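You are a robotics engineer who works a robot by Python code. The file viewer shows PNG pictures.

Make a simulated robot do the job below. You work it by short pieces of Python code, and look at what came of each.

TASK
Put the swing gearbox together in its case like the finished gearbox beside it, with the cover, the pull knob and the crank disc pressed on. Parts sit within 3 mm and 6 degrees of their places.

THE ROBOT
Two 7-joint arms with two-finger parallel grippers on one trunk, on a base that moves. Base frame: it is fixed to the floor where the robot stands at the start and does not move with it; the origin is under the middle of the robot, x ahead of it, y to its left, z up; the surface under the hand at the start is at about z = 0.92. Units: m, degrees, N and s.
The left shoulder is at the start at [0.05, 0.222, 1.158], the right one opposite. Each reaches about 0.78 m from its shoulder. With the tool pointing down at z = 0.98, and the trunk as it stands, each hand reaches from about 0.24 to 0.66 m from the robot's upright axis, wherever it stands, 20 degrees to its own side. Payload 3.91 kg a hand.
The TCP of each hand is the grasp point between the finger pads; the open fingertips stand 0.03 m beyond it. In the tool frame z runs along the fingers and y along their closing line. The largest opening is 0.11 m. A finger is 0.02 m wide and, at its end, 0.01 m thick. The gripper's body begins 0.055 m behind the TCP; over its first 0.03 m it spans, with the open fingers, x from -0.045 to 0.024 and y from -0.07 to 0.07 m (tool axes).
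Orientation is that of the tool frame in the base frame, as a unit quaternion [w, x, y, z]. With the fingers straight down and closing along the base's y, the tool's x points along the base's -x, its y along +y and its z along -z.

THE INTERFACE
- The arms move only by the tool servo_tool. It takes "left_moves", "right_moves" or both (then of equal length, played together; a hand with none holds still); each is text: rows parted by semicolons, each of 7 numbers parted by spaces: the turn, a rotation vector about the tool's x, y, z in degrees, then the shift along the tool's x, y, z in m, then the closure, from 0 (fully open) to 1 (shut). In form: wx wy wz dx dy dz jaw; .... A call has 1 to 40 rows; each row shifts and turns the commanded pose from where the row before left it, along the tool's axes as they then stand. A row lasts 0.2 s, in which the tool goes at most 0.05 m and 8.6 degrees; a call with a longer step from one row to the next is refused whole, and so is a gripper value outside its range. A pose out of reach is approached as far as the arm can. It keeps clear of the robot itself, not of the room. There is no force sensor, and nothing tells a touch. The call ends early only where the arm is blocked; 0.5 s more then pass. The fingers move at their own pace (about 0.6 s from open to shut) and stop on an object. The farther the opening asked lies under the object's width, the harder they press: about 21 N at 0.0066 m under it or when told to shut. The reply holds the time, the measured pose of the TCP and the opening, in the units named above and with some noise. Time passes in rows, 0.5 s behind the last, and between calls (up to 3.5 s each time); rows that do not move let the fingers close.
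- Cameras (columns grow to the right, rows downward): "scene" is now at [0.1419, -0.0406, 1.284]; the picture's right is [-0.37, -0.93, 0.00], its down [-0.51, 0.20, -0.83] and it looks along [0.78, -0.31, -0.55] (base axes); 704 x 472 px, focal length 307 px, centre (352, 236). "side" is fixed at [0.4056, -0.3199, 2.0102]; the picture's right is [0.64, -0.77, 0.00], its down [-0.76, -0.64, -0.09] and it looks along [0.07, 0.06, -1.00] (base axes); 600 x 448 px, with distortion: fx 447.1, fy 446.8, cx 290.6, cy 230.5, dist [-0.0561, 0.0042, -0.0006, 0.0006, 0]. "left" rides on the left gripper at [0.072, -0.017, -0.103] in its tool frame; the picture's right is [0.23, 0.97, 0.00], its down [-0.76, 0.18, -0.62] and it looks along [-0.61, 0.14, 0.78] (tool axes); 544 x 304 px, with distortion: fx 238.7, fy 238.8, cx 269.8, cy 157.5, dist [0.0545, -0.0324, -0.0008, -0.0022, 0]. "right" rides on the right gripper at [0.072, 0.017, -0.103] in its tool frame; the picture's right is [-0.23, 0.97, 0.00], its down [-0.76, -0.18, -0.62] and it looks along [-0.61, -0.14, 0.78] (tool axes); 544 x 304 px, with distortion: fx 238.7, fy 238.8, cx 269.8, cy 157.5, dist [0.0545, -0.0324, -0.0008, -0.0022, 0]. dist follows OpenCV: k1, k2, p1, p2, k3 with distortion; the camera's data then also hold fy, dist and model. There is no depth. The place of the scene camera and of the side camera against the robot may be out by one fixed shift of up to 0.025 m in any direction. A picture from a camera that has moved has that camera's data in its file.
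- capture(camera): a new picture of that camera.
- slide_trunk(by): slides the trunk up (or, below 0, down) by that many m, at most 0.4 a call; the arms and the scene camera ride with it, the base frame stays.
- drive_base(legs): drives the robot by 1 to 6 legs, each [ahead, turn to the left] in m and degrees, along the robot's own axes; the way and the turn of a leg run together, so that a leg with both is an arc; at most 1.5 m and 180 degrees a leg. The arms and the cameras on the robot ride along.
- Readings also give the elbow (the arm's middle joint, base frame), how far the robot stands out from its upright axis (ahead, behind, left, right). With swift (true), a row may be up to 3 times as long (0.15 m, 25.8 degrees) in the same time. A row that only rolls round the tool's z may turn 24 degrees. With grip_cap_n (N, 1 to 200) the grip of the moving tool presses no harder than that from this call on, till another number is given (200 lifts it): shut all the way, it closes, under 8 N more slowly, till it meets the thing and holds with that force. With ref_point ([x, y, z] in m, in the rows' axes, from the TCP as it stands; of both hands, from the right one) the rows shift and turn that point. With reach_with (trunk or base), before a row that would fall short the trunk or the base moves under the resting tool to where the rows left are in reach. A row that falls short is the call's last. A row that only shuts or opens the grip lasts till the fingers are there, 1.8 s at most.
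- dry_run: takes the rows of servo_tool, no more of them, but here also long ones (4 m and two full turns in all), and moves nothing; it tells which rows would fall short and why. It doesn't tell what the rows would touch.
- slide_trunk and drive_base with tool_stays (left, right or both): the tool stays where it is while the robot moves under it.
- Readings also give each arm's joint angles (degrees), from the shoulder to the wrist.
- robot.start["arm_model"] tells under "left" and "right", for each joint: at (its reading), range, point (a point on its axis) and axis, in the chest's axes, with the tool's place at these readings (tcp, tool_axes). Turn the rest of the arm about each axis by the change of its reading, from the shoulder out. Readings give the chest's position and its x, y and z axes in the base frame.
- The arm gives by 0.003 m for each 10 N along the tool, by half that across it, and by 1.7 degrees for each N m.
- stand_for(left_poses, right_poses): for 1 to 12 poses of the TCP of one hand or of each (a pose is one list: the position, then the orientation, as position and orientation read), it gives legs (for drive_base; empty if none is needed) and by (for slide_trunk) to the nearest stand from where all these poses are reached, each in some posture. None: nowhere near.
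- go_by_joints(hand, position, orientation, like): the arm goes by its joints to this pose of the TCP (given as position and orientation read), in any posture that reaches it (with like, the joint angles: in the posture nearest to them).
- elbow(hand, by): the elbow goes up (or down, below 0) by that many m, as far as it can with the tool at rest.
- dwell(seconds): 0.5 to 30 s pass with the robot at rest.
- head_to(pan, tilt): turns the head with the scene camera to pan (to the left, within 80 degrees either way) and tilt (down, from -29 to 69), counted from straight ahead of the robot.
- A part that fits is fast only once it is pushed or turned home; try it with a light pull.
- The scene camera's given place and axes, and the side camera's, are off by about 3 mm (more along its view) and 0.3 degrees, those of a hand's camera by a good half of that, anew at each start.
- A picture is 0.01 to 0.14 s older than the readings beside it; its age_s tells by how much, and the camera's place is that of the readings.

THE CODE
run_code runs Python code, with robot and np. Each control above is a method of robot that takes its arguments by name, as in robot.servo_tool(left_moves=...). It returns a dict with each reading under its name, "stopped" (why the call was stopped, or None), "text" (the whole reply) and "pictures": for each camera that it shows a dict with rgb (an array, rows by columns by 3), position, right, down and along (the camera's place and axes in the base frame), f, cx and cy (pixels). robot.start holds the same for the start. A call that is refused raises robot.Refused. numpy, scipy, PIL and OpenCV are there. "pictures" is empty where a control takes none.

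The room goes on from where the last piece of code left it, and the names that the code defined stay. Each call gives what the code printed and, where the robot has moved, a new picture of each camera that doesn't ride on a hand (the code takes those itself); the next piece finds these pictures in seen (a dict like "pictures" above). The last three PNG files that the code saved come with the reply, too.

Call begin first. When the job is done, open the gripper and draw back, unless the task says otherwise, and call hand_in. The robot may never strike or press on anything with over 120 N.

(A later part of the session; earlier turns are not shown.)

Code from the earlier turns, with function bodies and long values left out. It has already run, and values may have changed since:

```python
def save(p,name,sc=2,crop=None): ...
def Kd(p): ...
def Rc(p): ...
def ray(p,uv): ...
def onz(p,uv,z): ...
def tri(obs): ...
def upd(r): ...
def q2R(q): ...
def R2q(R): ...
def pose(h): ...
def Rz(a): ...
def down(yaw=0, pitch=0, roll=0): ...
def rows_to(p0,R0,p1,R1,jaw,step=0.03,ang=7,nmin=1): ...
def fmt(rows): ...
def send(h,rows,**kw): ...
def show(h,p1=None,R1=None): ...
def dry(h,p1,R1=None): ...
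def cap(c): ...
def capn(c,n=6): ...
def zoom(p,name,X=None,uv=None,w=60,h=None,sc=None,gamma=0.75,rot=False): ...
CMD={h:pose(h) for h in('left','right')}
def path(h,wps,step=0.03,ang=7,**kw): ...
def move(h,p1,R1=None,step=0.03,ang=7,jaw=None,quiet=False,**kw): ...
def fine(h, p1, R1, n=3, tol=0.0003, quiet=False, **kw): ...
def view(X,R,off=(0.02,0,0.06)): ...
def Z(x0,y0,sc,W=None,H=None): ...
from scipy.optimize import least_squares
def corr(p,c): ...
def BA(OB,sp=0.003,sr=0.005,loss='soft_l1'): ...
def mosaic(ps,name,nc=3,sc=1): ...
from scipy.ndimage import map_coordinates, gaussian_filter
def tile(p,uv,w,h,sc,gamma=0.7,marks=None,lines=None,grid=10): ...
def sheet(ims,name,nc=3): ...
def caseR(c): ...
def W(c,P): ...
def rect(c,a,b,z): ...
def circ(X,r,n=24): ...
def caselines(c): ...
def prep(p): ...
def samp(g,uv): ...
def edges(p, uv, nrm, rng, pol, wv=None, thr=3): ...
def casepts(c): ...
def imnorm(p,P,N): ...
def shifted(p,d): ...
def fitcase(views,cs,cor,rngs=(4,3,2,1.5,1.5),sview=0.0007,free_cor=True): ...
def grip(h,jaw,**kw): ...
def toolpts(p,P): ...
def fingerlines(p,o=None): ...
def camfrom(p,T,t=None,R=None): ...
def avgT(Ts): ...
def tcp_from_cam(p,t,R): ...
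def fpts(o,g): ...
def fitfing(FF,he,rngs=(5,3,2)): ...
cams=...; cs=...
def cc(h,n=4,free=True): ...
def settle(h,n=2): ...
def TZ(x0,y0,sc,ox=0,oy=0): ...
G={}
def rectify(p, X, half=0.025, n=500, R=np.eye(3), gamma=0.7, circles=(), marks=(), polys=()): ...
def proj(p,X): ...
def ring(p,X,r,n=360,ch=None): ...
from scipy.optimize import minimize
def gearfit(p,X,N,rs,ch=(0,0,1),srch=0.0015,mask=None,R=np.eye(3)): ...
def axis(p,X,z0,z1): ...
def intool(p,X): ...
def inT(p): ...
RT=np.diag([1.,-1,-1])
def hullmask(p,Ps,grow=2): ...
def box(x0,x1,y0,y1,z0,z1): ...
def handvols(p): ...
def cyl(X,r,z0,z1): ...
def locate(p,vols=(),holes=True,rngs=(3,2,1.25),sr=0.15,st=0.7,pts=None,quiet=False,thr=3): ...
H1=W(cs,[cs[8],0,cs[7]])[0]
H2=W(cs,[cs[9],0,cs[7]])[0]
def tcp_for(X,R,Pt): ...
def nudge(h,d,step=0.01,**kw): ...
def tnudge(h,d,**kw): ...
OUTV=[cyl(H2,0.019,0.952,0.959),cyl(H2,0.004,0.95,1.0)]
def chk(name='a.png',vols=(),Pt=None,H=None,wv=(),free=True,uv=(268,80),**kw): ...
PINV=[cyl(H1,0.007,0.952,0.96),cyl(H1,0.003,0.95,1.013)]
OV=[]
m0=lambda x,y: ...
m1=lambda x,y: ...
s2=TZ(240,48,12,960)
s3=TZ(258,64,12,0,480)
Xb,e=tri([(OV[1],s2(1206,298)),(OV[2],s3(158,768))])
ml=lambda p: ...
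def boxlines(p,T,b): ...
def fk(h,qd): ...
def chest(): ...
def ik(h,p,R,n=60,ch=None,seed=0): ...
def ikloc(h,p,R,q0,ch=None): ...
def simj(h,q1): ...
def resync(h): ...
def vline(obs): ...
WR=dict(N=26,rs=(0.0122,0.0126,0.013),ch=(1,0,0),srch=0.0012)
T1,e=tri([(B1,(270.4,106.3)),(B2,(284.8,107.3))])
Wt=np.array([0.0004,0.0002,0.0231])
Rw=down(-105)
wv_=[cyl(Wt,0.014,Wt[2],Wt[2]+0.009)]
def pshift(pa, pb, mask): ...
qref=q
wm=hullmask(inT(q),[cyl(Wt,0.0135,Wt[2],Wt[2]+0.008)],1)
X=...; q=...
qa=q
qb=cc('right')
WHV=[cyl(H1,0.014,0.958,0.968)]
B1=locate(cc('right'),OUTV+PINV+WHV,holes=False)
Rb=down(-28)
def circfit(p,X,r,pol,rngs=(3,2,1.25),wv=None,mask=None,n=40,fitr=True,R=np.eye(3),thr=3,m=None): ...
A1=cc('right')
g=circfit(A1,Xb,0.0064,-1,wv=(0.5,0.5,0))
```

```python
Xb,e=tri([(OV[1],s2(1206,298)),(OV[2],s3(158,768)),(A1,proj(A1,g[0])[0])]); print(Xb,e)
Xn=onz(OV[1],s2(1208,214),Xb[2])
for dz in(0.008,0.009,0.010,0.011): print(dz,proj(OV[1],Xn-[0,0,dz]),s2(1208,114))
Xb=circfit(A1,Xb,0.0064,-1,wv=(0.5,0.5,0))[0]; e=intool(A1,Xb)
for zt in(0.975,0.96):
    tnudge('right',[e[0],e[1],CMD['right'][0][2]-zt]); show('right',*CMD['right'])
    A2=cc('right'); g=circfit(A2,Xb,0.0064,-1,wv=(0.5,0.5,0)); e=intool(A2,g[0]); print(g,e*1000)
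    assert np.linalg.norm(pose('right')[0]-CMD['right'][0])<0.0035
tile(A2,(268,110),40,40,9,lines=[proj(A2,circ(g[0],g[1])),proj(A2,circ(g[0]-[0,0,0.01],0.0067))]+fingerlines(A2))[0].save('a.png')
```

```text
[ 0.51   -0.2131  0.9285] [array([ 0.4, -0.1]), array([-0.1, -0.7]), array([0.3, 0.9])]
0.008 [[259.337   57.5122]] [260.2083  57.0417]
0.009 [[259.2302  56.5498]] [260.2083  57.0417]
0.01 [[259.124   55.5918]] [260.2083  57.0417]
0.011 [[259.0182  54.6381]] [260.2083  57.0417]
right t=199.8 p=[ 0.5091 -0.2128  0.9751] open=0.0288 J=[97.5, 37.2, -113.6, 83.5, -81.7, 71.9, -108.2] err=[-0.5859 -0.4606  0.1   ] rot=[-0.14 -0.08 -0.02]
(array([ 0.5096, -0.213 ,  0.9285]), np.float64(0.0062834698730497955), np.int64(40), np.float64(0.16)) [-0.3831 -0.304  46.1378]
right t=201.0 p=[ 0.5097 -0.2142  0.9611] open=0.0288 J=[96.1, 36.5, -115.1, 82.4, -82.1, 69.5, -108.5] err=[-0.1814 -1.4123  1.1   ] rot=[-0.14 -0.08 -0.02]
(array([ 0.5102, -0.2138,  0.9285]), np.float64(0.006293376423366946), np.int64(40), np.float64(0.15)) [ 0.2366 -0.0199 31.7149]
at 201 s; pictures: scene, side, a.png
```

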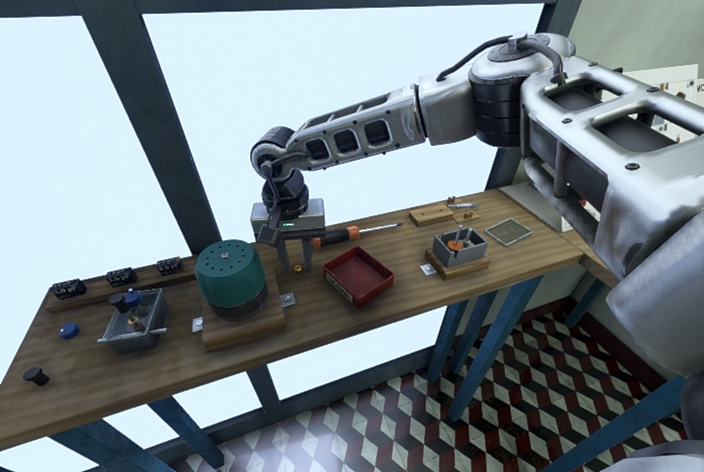

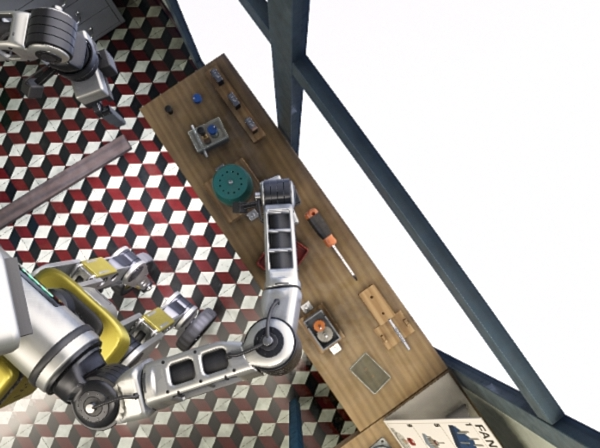

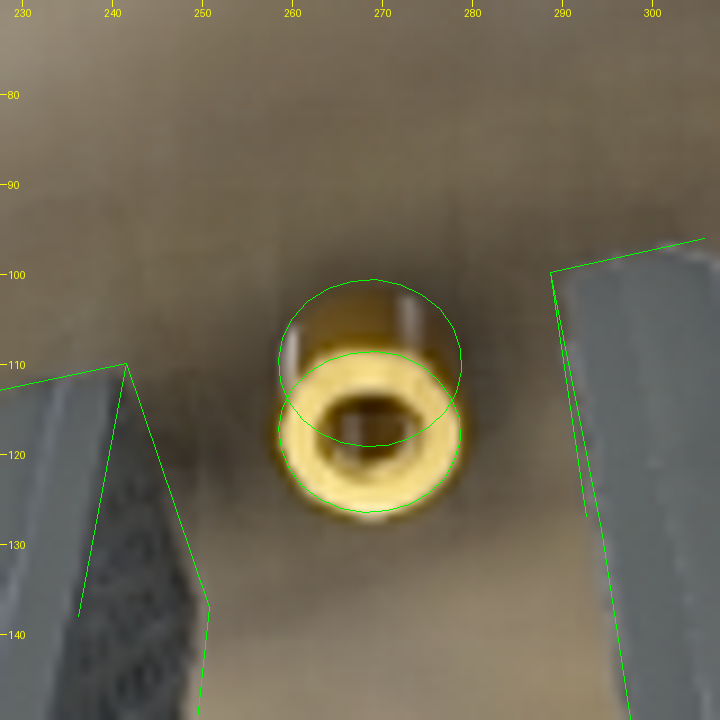

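```python
tnudge('right',[0,0,0.008]); A2=cc('right'); g=circfit(A2,Xb,0.0063,-1,wv=(0.5,0.5,0)); print(g,intool(A2,g[0])*1000)
grip('right',0.83); grip('right',1.0,grip_cap_n=15)
A3=cc('right'); Bt=intool(A2,g[0]); Bt[2]-=0.0003
def colfit(p):
    return circfit(inT(p),[Bt[0],0,Bt[2]],0.0063,-1,wv=(0.5,0.5,0),R=RT,mask=lambda a:(abs(a-180)<60)|(abs(a-180)>120),fitr=False)
print(colfit(A3))
p0=CMD['right'][0]
path('right',[(p0+[0,0,0.01],None,0.005),(p0+[0,0,0.13],None,0.025)]); settle('right'); show('right',*CMD['right'])
A4=cc('right'); g=colfit(A4); print(g); Bt=g[0]
move('right',[0.44,-0.36,1.09],down(-65)); robot.head_to(pan=-50,tilt=40)
move('right',tcp_for([T1[0],T1[1],1.05],Rw,Bt),Rw); settle('right')
bv_=[cyl(Bt,0.007,Bt[2],Bt[2]+0.009)]
q,X=chk(vols=bv_,Pt=Bt,H=T1,wv=OUTV+PINV+WHV,holes=False); print(colfit(q))
sheet([tile(p,(268,110),28,28,9,lines=[proj(inT(p),circ(Bt,0.0063)),axis(p,T1,0.96,1.011)],gamma=0.6)[0] for p in(A3,A4,q)],'b.png')
```

```text
(array([ 0.5096, -0.2134,  0.9285]), np.float64(0.0063669951682712445), np.int64(39), np.float64(0.17)) [ 0.4389  0.1255 23.3488]
right opening 0.0188
right opening 0.0119
(array([ 0.0007, -0.0004,  0.023 ]), np.float64(0.006300332939212394), np.int64(22), np.float64(0.28))
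right t=207.0 p=[ 0.508  -0.213   1.0811] open=0.0119 J=[108.6, 38.2, -110.3, 84.2, -74.8, 83.2, -109.5] err=[-1.8814 -0.2123 -0.9   ] rot=[-0.14 -0.08 -0.02]
(array([ 0.0006, -0.0004,  0.023 ]), np.float64(0.006300075319661391), np.int64(24), np.float64(0.28))
right t=208.7 p=[ 0.4395 -0.3602  1.0918] open=0.0119 J=[118.4, 65.2, -116.3, 97.7, -78.7, 88.0, -85.1] err=[-0.5 -0.2  1.8] rot=[ 0.13 -0.22 -0.19]
right t=211.4 p=[ 0.3609 -0.4577  1.0725] open=0.0119 J=[121.4, 87.6, -115.4, 104.2, -87.2, 95.5, -58.3] err=[-0.1121 -1.1495 -0.5488] rot=[ 0.07 -0.09 -0.21]
locate: n 52 med 0.198 shift mm [ 0.0582  0.3106 -0.4453] rot [ 0.0104 -0.008   0.0077]
part [ 0.3603 -0.456   1.0495] off mm [-0.4385 -0.1337 38.4646] tilt [-0.08 -0.01] z-cmd -0.54
(array([ 0.0012, -0.0005,  0.023 ]), np.float64(0.006300016609836872), np.int64(9), np.float64(0.1))
at 212 s; pictures: scene, side, a.png, b.png
```

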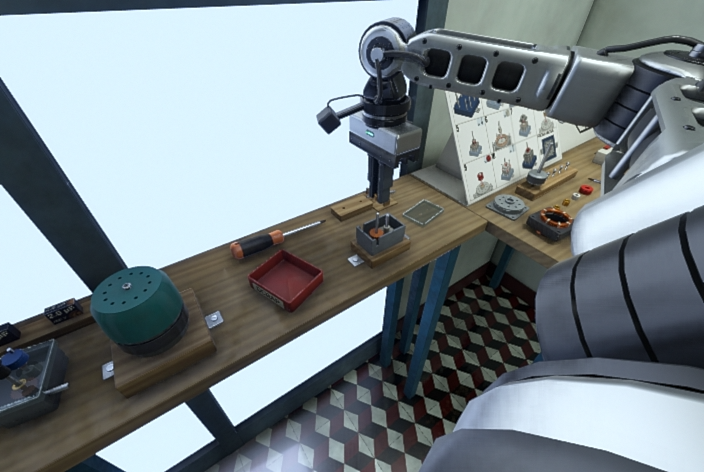

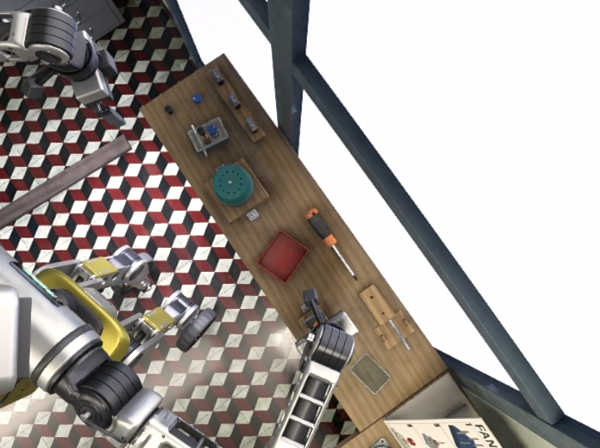

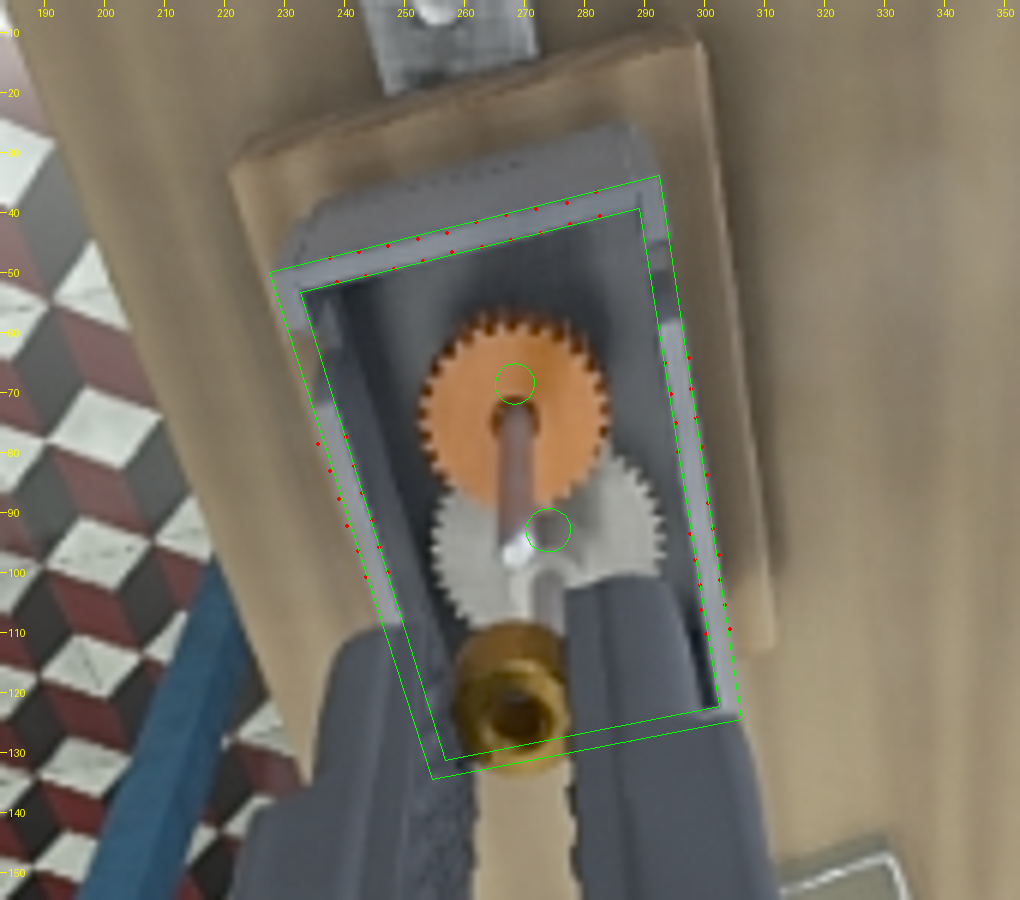

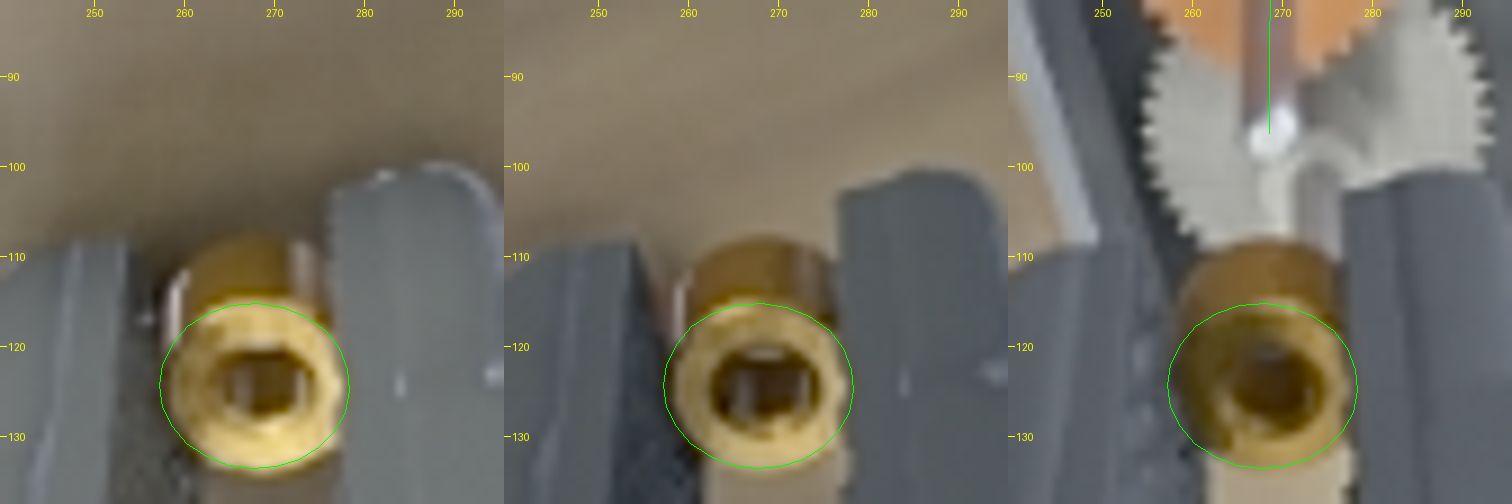

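```python
Bt=np.array([0.00045,0.0001,0.023]); X=toolpts(q,Bt)[0]
for k,zt in enumerate((1.0235,1.0225,1.0205,1.0185,1.0165,1.0145,1.0125)):
    e=(T1[:2]-X[:2]); e=e*0.7 if (np.linalg.norm(e)>0.0003 and k<4) else e*0
    nudge('right',np.r_[e,zt-X[2]],step=0.01 if k==0 else 0.002)
    q,X=chk(vols=bv_,Pt=Bt,H=T1,wv=OUTV+PINV+WHV,holes=False,quiet=True)
    if q['tcp'][0][2]-CMD['right'][0][2]>0.0013: break
tile(q,(268,115),30,30,12,lines=[proj(inT(q),circ(Bt,0.0063))],gamma=0.6)[0].save('b.png')
```

```text
part [ 0.3609 -0.4563  1.0233] off mm [ 0.0915 -0.357  12.3523] tilt [-0.07 -0.01] z-cmd -0.7
part [ 0.361  -0.4563  1.0233] off mm [ 0.1949 -0.4108 12.2824] tilt [-0.06 -0.02] z-cmd 0.08
part [ 0.3607 -0.4558  1.02  ] off mm [-0.0327  0.0746  9.0009] tilt [-0.1  -0.02] z-cmd -0.43
part [ 0.3608 -0.4559  1.0187] off mm [0.0009 0.0105 7.6629] tilt [-0.1  -0.01] z-cmd -0.27
part [ 0.3608 -0.4559  1.0168] off mm [0.063  0.0272 5.7743] tilt [-0.08  0.02] z-cmd -0.01
part [ 0.3608 -0.4558  1.0146] off mm [0.0363 0.0616 3.6445] tilt [-0.1  -0.02] z-cmd 0.13
part [ 0.3607 -0.4558  1.0122] off mm [-0.0968  0.1456  1.2537] tilt [-0.08  0.05] z-cmd -0.13
at 220 s; pictures: scene, side, a.png, b.png
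```

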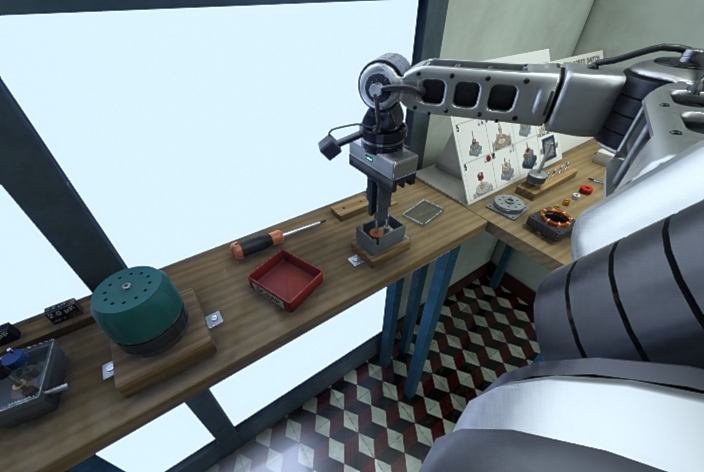

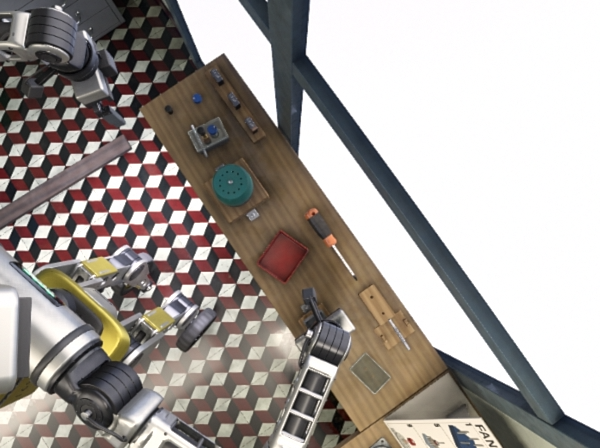

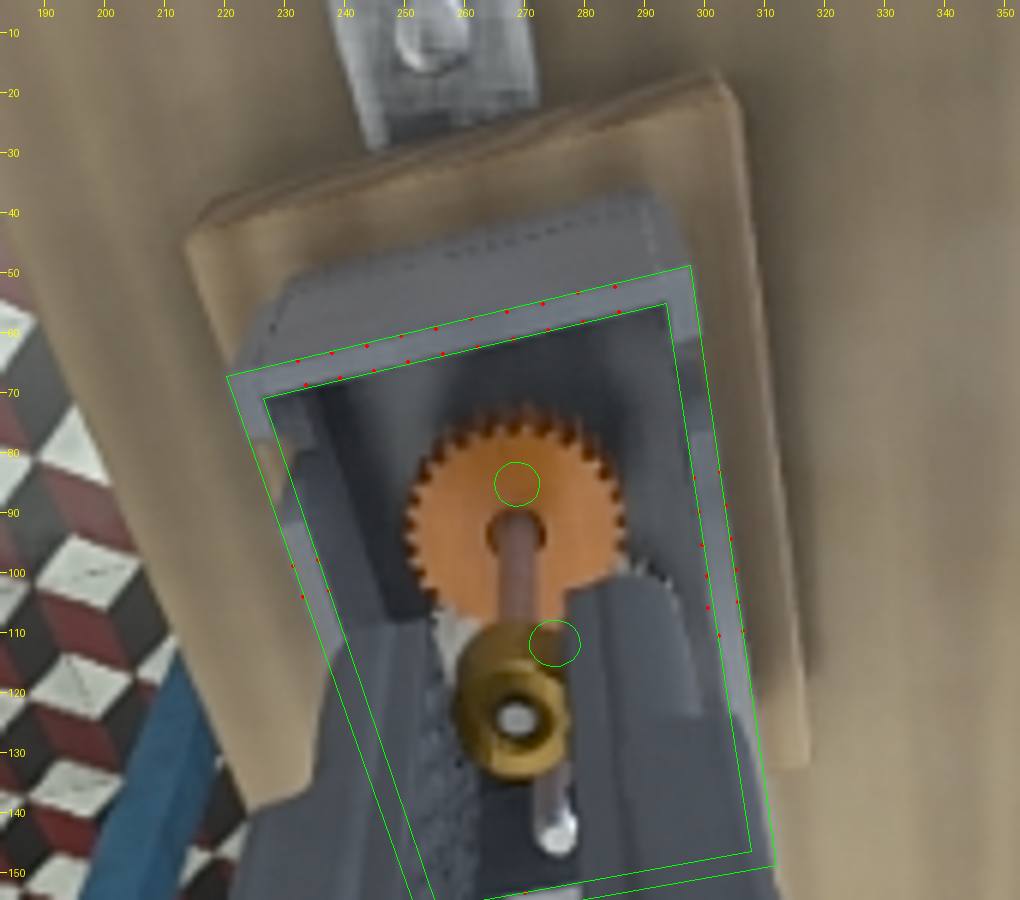

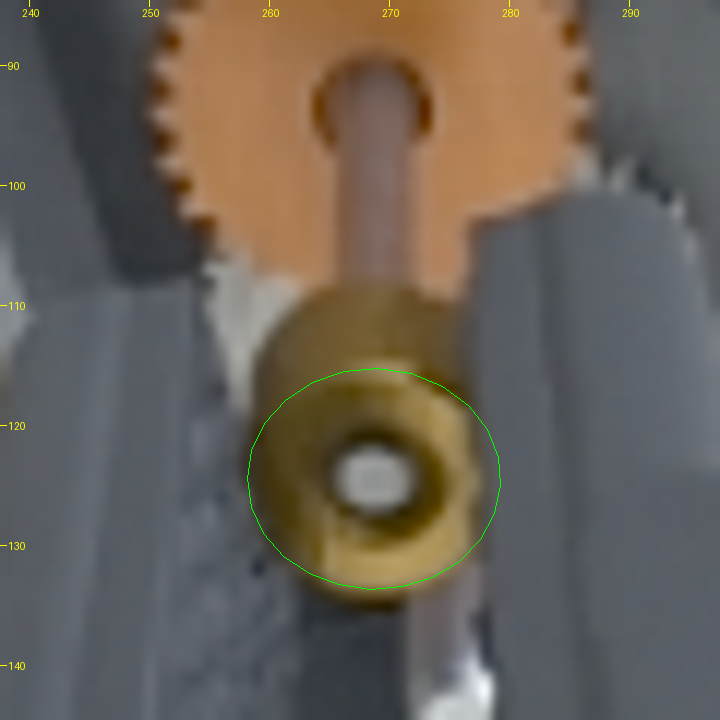

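```python
for zt in(1.0,0.989,0.9785):
    e=(H1[:2]+[0.0002,0]-X[:2]); e=e*0.5 if np.linalg.norm(e)>0.0004 else e*0
    nudge('right',np.r_[e,zt-X[2]],step=0.003)
    q,X=chk(vols=bv_,Pt=Bt,H=H1,wv=OUTV+PINV+WHV,holes=False,quiet=True)
    assert q['tcp'][0][2]-CMD['right'][0][2]<0.002
qa=q
grip('right',0.86,grip_cap_n=200); qb=cc('right')
nudge('right',[0,0,0.058],step=0.01); grip('right',0.3)
COV=[cyl(H1,0.007,0.967,0.978)]
B1=locate(cc('right'),OUTV+PINV+WHV+COV,holes=False)
sheet([tile(p,(268,105),45,45,6,lines=[proj(p,circ([H1[0],H1[1],0.9765],0.0063)),axis(p,H1,0.9765,1.011)],gamma=0.6)[0] for p in(qa,qb,B1)],'b.png')
```

```text
part [ 0.3607 -0.4561  0.9996] off mm [ 0.2845 -0.063  47.611 ] tilt [-0.09 -0.04] z-cmd -0.54
part [ 0.3606 -0.4561  0.9896] off mm [ 0.2312 -0.0688 37.591 ] tilt [-0.08 -0.04] z-cmd 0.02
part [ 0.3604 -0.4559  0.9783] off mm [-0.0269  0.0838 26.3064] tilt [-0.09 -0.01] z-cmd -0.2
right opening 0.0151
right opening 0.077
locate: n 91 med 0.178 shift mm [-0.5008  0.0277 -0.2614] rot [-0.0019  0.0118  0.0035]
at 230 s; pictures: scene, side, a.png, b.png
```

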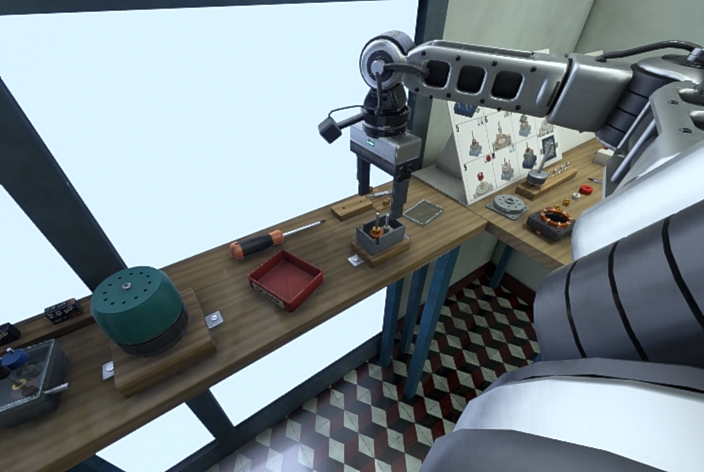

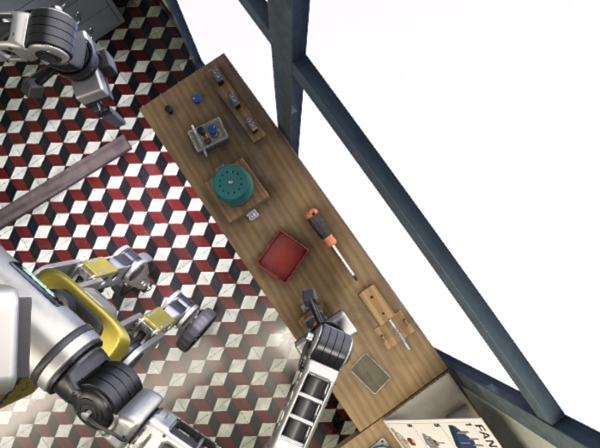

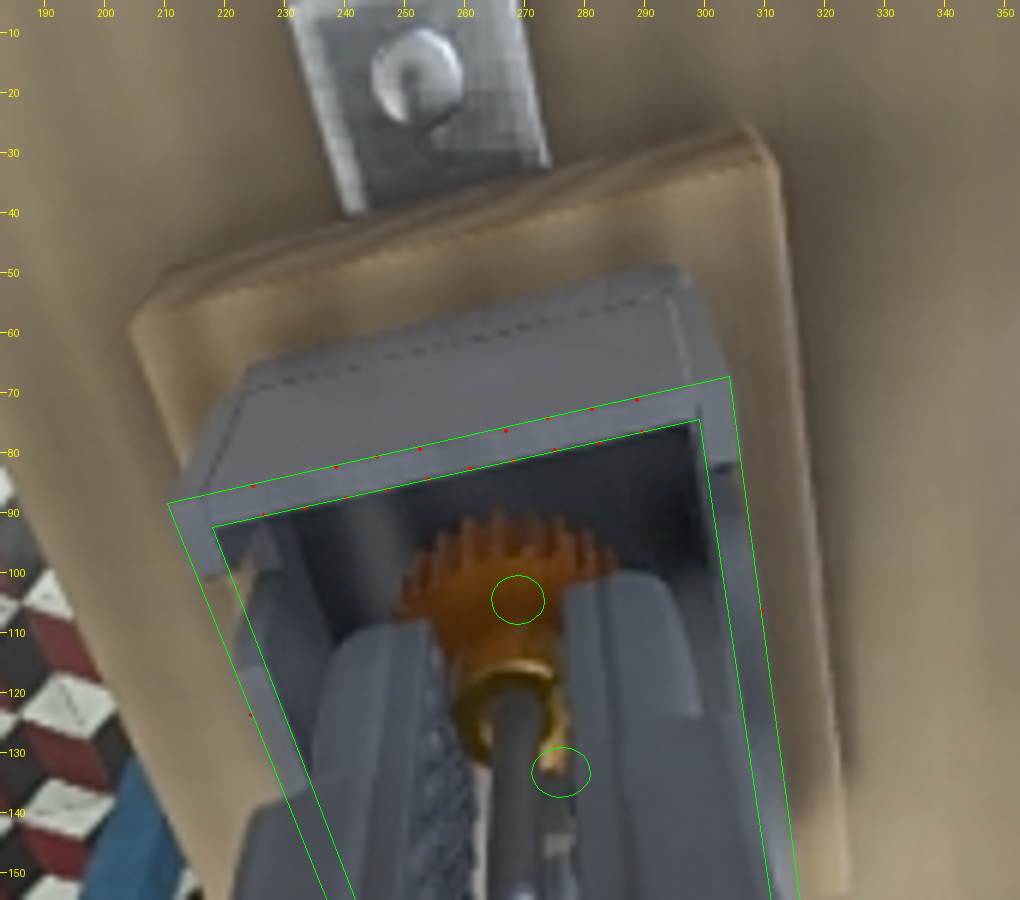

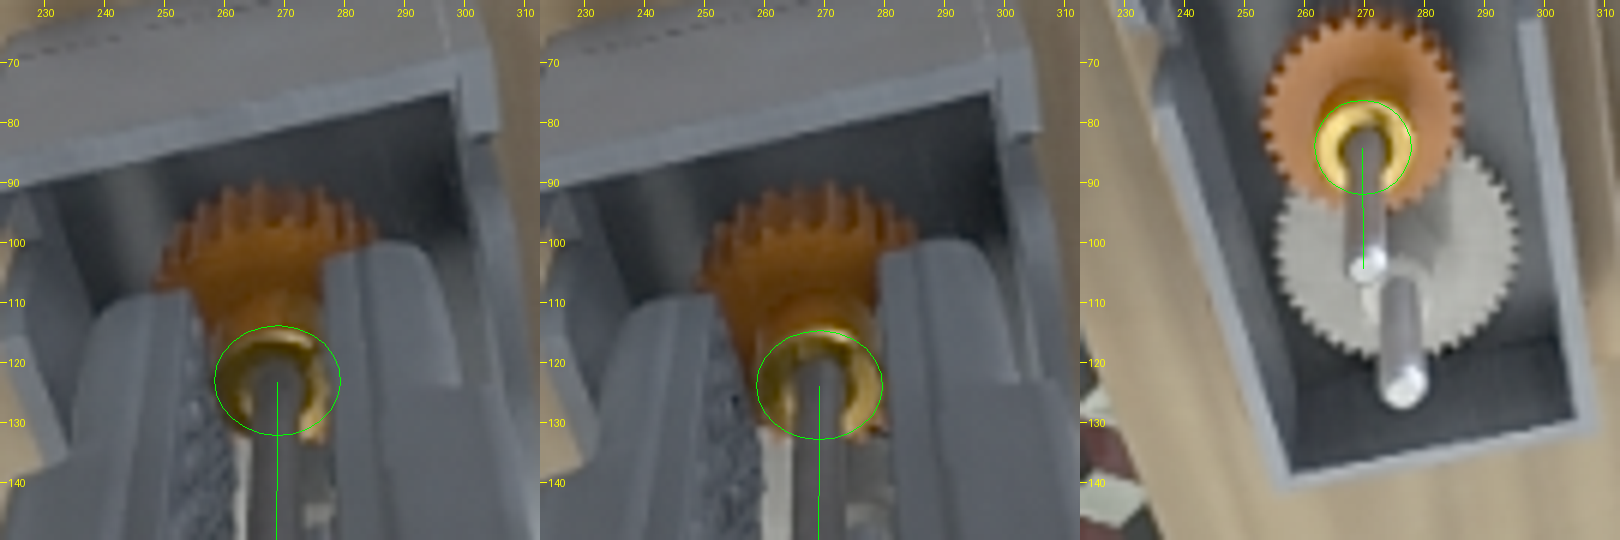

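```python
ES=caseR(cs)[:,0]; ET=caseR(cs)[:,1]; EZ=np.array([0,0,1.]); print(ES,ET)
Rwall=np.c_[EZ,-ES,ET]   # picture right = +s, up = z
ims=[]
for i,t in((2,-cs[5]),(2,cs[5]-cs[6]),(6,-cs[5])):
    X0=W(cs,[-0.026,t,0.972])[0]
    ims.append(rectify(cams[i],X0,0.015,500,Rwall,marks=[X0+a*ES+b*EZ for a in(-0.005,0,0.005) for b in(-0.01,-0.005,0,0.005)],polys=[[X0-0.02*ES+(cs[3]-0.972)*EZ,X0+0.02*ES+(cs[3]-0.972)*EZ]]))
sheet(ims,'a.png')
Wc=(G['wn']+G['wf'])/2; Wd=(G['wf']-G['wn']); Wd/=np.linalg.norm(Wd); print(Wc,Wd,np.degrees(np.arctan2(Wd[1],Wd[0])),np.degrees(np.arcsin(Wd[2])))
WV=[]
for yaw,pit,off in [(-105,10,(0.0,0,0.10)),(-60,10,(0.005,0,0.09)),(-15,20,(0.005,0,0.09))]:
    Rv=down(yaw,pit); pv=view(Wc,Rv,off); 
    if not WV: move('right',[0.43,-0.56,1.07],down(-105,5),jaw=0)
    t=dry('right',pv,Rv)
    if 'every row' not in t: print(yaw,pit,t); continue
    move('right',pv,Rv); settle('right'); WV.append(cc('right'))
ims=[]
for p in WV:
    im,o=tile(p,proj(p,Wc)[0],66,66,4,grid=20,marks=proj(p,[G['wn'],G['wf']])); ims.append(im); print(o)
sheet(ims,'b.png')
```

```text
[-0.2651 -0.9642 -0.    ] [ 0.9642 -0.2651  0.    ]
[ 0.4641 -0.6211  0.9306] [-0.2635 -0.9482 -0.1776] -105.53180376895368 -10.230114134329162
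right t=231.1 p=[ 0.4294 -0.5594  1.0694] open=0.1103 J=[114.4, 72.9, -117.6, 70.0, -86.8, 89.5, -79.7] err=[-0.6  0.6 -0.6] rot=[0.02 0.08 0.11]
right t=232.1 p=[ 0.4687 -0.6042  1.029 ] open=0.1103 J=[102.1, 60.8, -118.2, 47.0, -83.6, 81.5, -89.9] err=[ 0.1496  0.1405 -0.1143] rot=[ 0.12  0.21 -0.2 ]
right t=234.4 p=[ 0.4585 -0.6125  1.0208] open=0.1103 J=[102.4, 69.5, -114.9, 57.2, -86.7, 74.3, -132.4] err=[-0.2039 -0.6566  0.6655] rot=[-0.27  0.09  0.01]
-15 20 right hand would fall short: row 6 (row 6: joint 7 at its end (1 is at the shoulder); short by 0.002 m and 4.0 degrees; another posture of the arm reaches the last pose; with reach_with the robot looks for a place from which the rows are in reach)
(203, 12, 4)
(202, 9, 4)
at 235 s; pictures: scene, side, a.png, b.png
```

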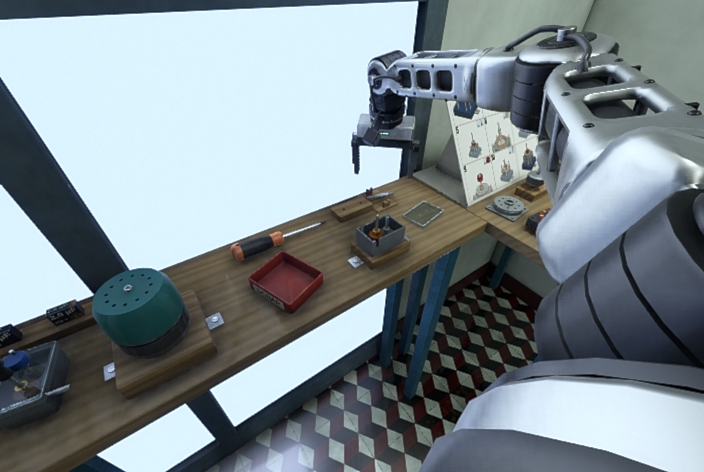

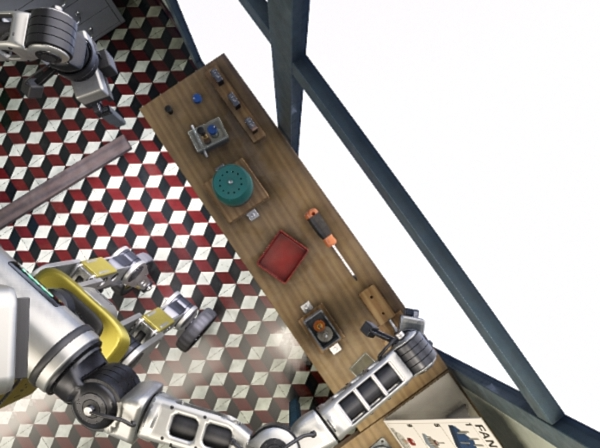

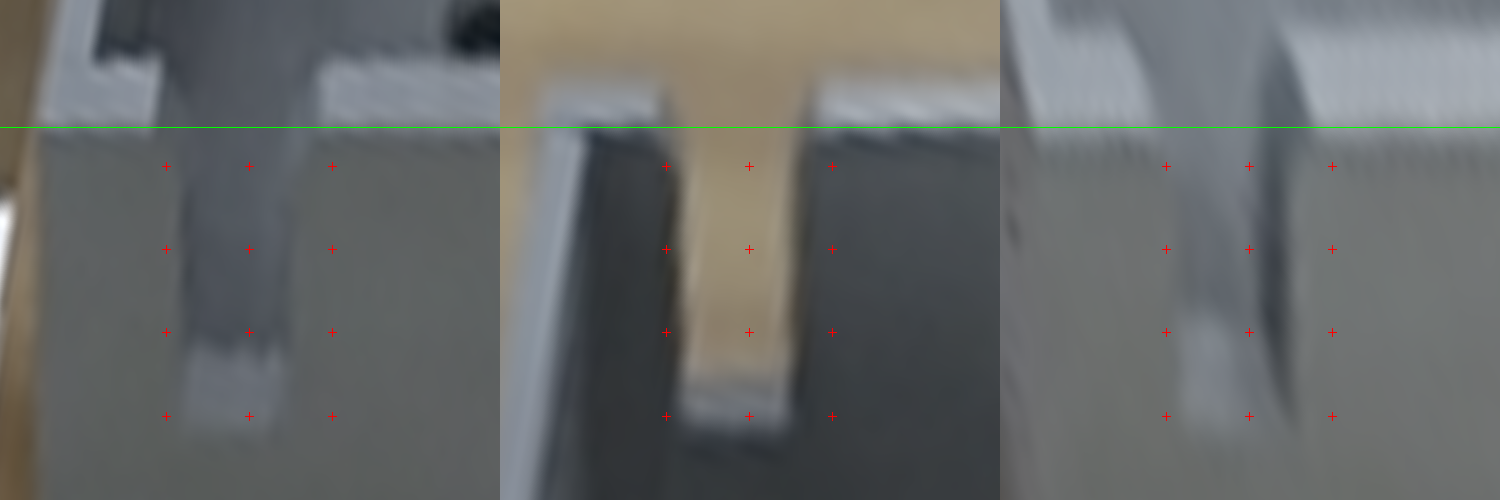

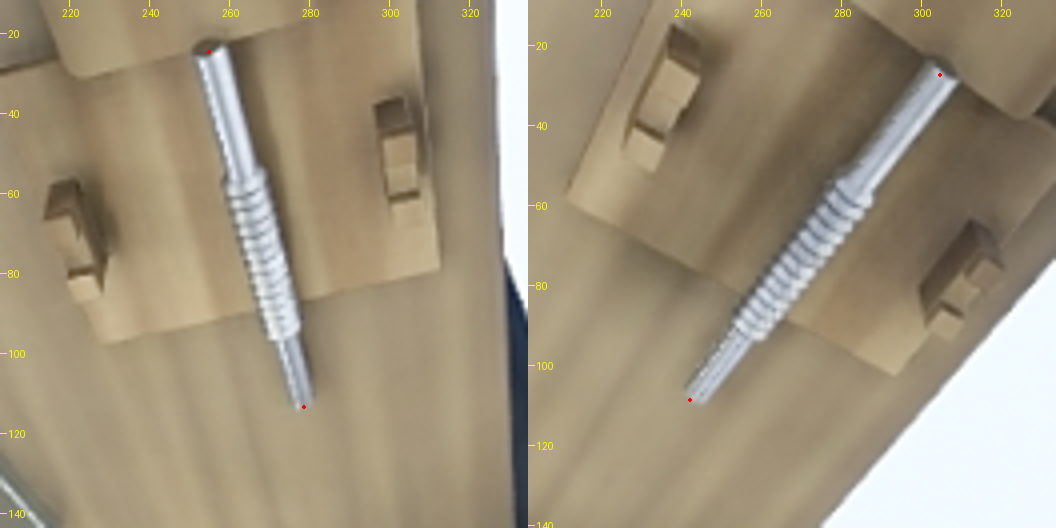

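```python
SW=-0.0268; ZW=0.964
targets=dict(wormend=([0.453,-0.6615,0.9505],down(-105.5)),wormcase=([0.41,-0.452,0.99],down(-15.4,10)),case=([0.36,-0.456,1.03],down(-105)),cover=([0.347,-0.635,0.953],down(-94)),cover2=([0.347,-0.635,0.953],down(-4)),knob=([0.522,0.17,0.965],down(0)),disc=([0.594,0.135,0.953],down(0)))
for hd,bx,by in((0,0.12,0),(0,0.14,0),(8,0.11,0.008)):
    print('heading',hd,bx)
    for k,(p,R) in targets.items():
        print('  ',k,*ikloc('right',p,R,[100,60,-100,70,-80,85,-120],(np.array([bx,by,1.20]),Rz(hd))))
move('right',[0.40,-0.50,1.13],down(-70))
print(dry('left',[0.30,0.33,1.18],down(-10)))
```

```text
heading 0 0.12
   wormend 0.0 [  91.   86. -105.   61.  -83.   78. -101.]
   wormcase 0.0 [  53.  110.  -66.  125.  -93.   65. -145.]
   case 0.0 [ 69. 114. -71. 126. -83.  85. -62.]
   cover 0.0 [  91.  109. -101.   87.  -90.   80. -108.]
   cover2 49.1 [  37.  113.  -70.  101.  -90.   57. -172.]
   knob 0.0 [  85.  -19.  -93.   59.  -93.   86. -102.]
   disc 0.0 [  83.  -18.  -92.   44.  -95.   86. -117.]
heading 0 0.14
   wormend 0.0 [  92.   90. -105.   65.  -85.   79. -100.]
   wormcase 0.0 [  55.  114.  -70.  128.  -93.   64. -146.]
   case 0.0 [ 73. 118. -74. 129. -84.  85. -63.]
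   cover 0.0 [  89.  112. -100.   89.  -89.   79. -109.]
   cover2 50.5 [  36.  116.  -72.  103.  -90.   53. -172.]
   knob 0.0 [ 85. -18. -93.  65. -94.  86. -97.]
   disc 0.0 [  83.  -15.  -92.   53.  -95.   86. -112.]
heading 8 0.11
   wormend 0.0 [  93.   96. -105.   59.  -83.   79. -105.]
   wormcase 0.0 [  70.  121.  -83.  125.  -93.   67. -150.]
   case 0.0 [ 78. 126. -80. 126. -84.  87. -67.]
   cover 0.0 [  60.  117.  -90.   84.  -72.   65. -115.]
   cover2 56.4 [  44.  121.  -84.  101.  -90.   51. -172.]
   knob 0.0 [ 86.  -6. -93.  70. -93.  86. -96.]
   disc 0.0 [  84.   -3.  -92.   58.  -94.   85. -110.]
right t=236.4 p=[ 0.401  -0.4997  1.1311] open=0.1103 J=[122.2, 78.9, -111.2, 86.0, -85.1, 100.9, -103.4] err=[1.  0.3 1.1] rot=[-0.32 -0.06 -0.21]
every row is in reach
at 236 s; pictures: scene, side
```

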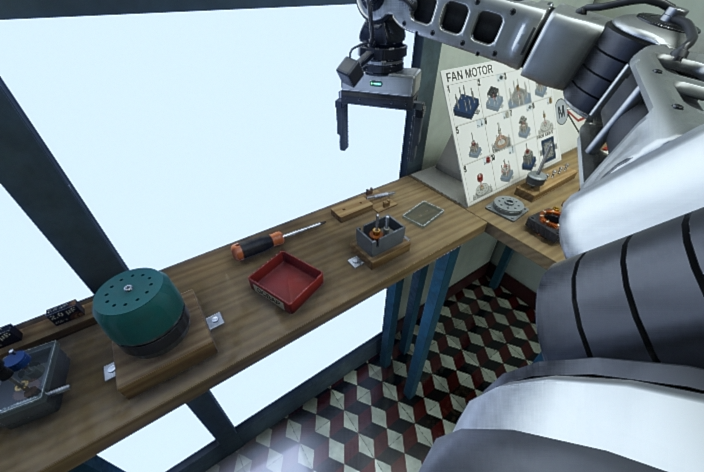

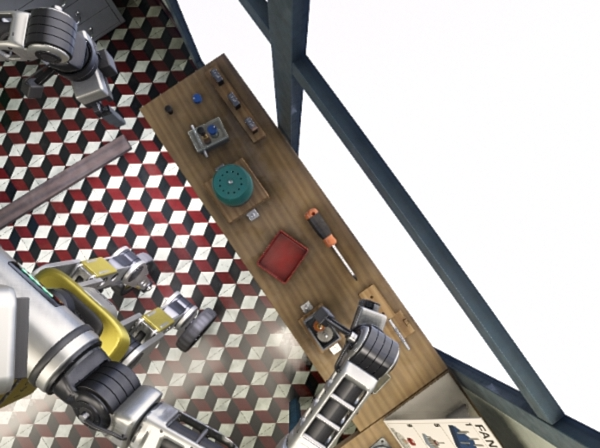

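```python
move('left',[0.30,0.33,1.18],down(-10))
move('right',[0.33,-0.47,1.13],down(-70))
r=upd(robot.drive_base(legs=[[0.07,0]])); print(r['text'])
settle('right'); resync('right'); resync('left')
move('right',view([0.357,-0.465,0.965],down(-105),(0.012,0,0.10)),down(-105)); settle('right')
ALLV=OUTV+PINV+WHV+COV
B1=locate(cc('right'),ALLV,holes=False,rngs=(5,3,2,1.25),st=3,sr=0.3)
move('right',view([0.357,-0.465,0.965],down(-15,-5),(0.012,0,0.10)),down(-15,-5)); settle('right')
B2=locate(cc('right'),ALLV,holes=False,rngs=(5,3,2,1.25),st=3,sr=0.3)
sheet([tile(B,(268,85),66,66,5,lines=[proj(B,l) for l in caselines(cs)[:2]]+[axis(B,H2,0.958,0.9987),axis(B,H1,0.977,1.011)],marks=B['used'])[0] for B in(B1,B2)],'a.png')
```

```text
left t=238.5 p=[0.299  0.3314 1.1802] open=0.1102 J=[127.3, 82.0, -98.2, 125.3, 111.6, -109.6, 36.6] err=[-1.   1.4  0.2] rot=[-0.27 -0.44 -0.21]
right t=239.6 p=[ 0.3296 -0.469   1.1303] open=0.1103 J=[124.8, 92.1, -106.4, 106.2, -86.3, 107.8, -95.0] err=[-0.4  1.   0.3] rot=[-0.2  -0.28 -0.21]
t: 240.9
left_position: [0.3688, 0.3298, 1.1797]
left_orientation: [0.001, 0.088, 0.996, 0.001]
left_opening: 0.1102
left_joint angles: [127.2, 81.7, -98.3, 125.2, 111.6, -109.7, 36.8]
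left_elbow: [0.1706, 0.5155, 1.2658]
right_position: [0.4, -0.4704, 1.1294]
right_orientation: [0.001, 0.575, 0.818, -0.002]
right_opening: 0.1103
right_joint angles: [124.7, 91.9, -106.5, 106.0, -86.1, 107.9, -95.1]
right_elbow: [0.129, -0.5206, 1.2264]
trunk travel left (down, up): [-0.472, 0.011]
robot x, y, heading: [0.0708, 0.0006, -0.2]
stands out: [0.401, 0.293, 0.577, 0.574]
chest position: [0.0701, 0.0011, 1.2299]
chest axes: [[1.0, 0.0, -0.0005], [0.0, 1.0, 0.0], [0.0005, 0.0, 1.0]]
head pan, tilt: [-49.9, 40.0]
right t=243.0 p=[ 0.3534 -0.4761  1.0636] open=0.1103 J=[118.9, 104.2, -107.8, 115.5, -91.9, 102.1, -62.6] err=[-0.4942  0.4911 -1.4   ] rot=[ 0.07 -0.09 -0.27]
locate: n 85 med 0.192 shift mm [0.4948 0.199  0.1534] rot [-0.0904 -0.0144  0.0962]
right t=246.4 p=[ 0.3776 -0.4703  1.0635] open=0.1103 J=[110.3, 95.8, -103.6, 109.0, -87.5, 101.3, -151.5] err=[ 0.6344  0.0498 -0.0736] rot=[-0.08 -0.02  0.17]
locate: n 82 med 0.142 shift mm [0.9059 0.2319 0.0008] rot [ 0.0161 -0.0112 -0.0007]
at 247 s; pictures: scene, side, a.png
```

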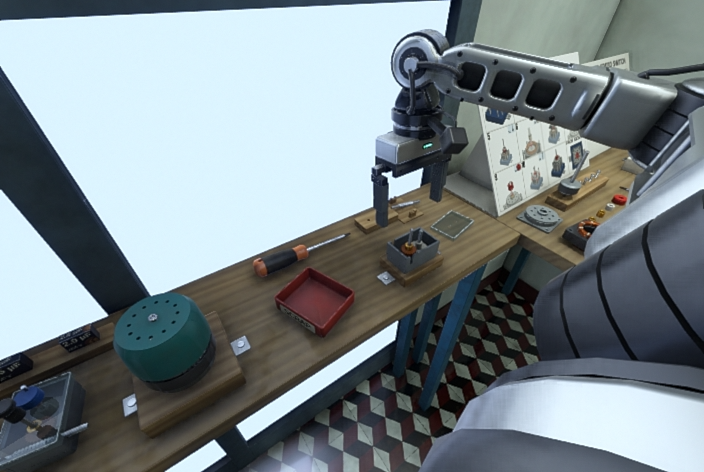

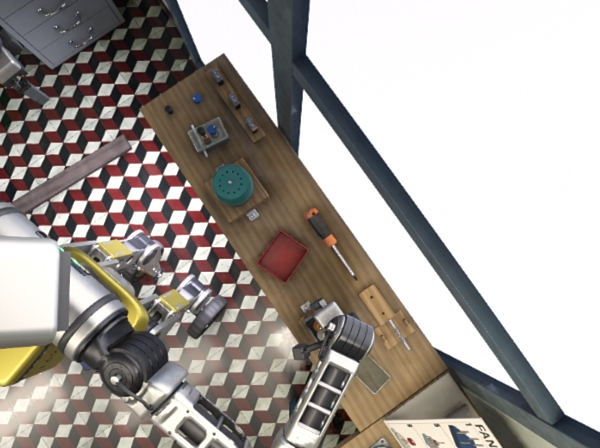

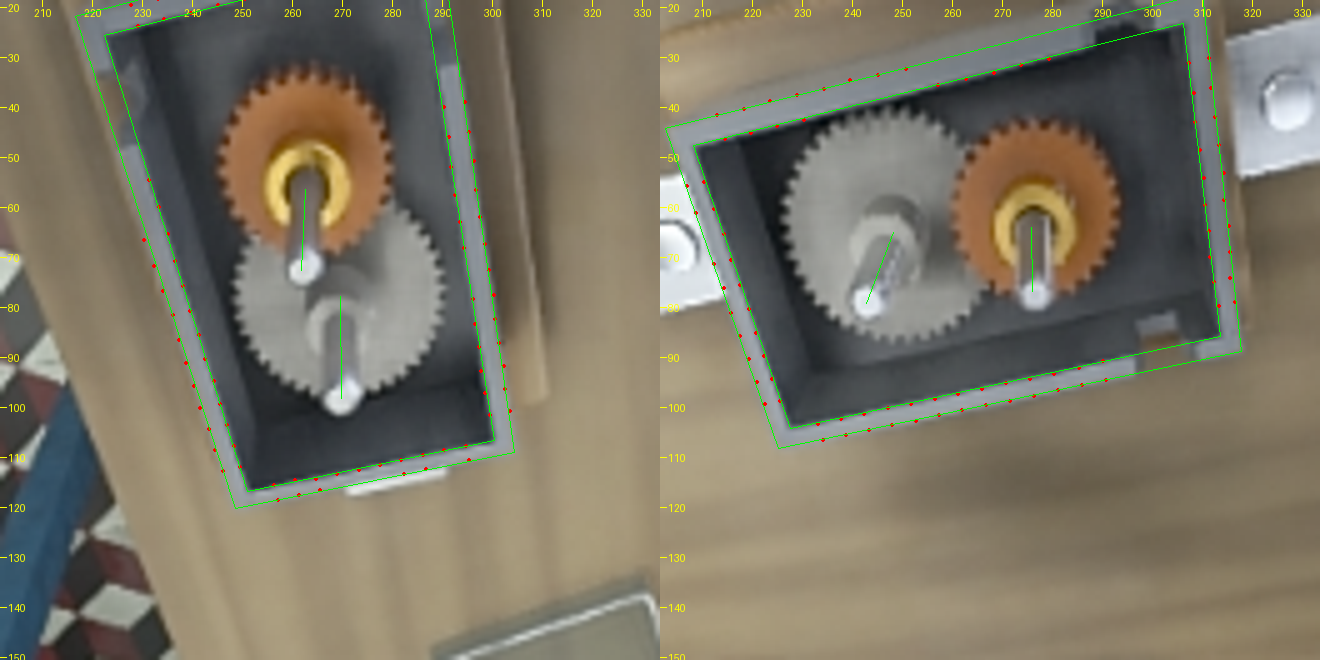

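```python
Rv=down(-32,25); pv=view(Wc+[0,0,0],Rv,(0.008,0,0.085)); print(pv,dry('right',pv,Rv))
move('right',[0.41,-0.55,1.07],down(-32,12)); move('right',pv,Rv); settle('right'); WV.append(cc('right'))
Rwp=down(-105.5)
move('right',[0.45,-0.63,1.03],down(-70,10))
move('right',[0.4535,-0.659,1.0],Rwp); settle('right'); WV.append(cc('right'))
def wormlines(p,c,d):
    L=[]
    for a,b,r in((-0.045,-0.02,0.003),(-0.02,0.02,0.004),(0.02,0.045,0.003)):
        n=np.cross(d,c-p['position']); n/=np.linalg.norm(n)
        L.append(proj(p,[c+a*d+r*n,c+b*d+r*n,c+b*d-r*n,c+a*d-r*n,c+a*d+r*n]))
    return L
ims=[]
for p in WV:
    im,o=tile(p,proj(p,Wc)[0],66,66,6,grid=20,lines=wormlines(p,Wc,Wd)); ims.append(im); print(o)
sheet(ims,'a.png',2)
```

```text
[ 0.4397 -0.6059  1.0111] every row is in reach
right t=248.3 p=[ 0.4114 -0.549   1.0692] open=0.1103 J=[109.1, 99.4, -100.6, 101.3, -98.0, 88.9, -146.6] err=[ 1.4  1.  -0.8] rot=[0.02 0.18 0.15]
right t=249.3 p=[ 0.4409 -0.6049  1.012 ] open=0.1103 J=[103.5, 100.3, -107.9, 94.8, -105.0, 63.5, -149.9] err=[1.1592 1.0197 0.9494] rot=[ 0.1  -0.13  0.29]
right t=251.5 p=[ 0.4512 -0.6278  1.0303] open=0.1103 J=[99.4, 85.4, -102.1, 73.0, -96.8, 82.3, -121.6] err=[1.2 2.2 0.3] rot=[ 0.19  0.05 -0.22]
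right t=253.0 p=[ 0.4551 -0.6583  1.0007] open=0.1103 J=[91.1, 75.7, -102.2, 48.1, -82.5, 81.9, -102.4] err=[1.6 0.7 0.7] rot=[-0.14  0.18 -0.1 ]
(203, 12, 6)
(202, 9, 6)
(199, 8, 6)
(189, -30, 6)
at 254 s; pictures: scene, side, a.png
```

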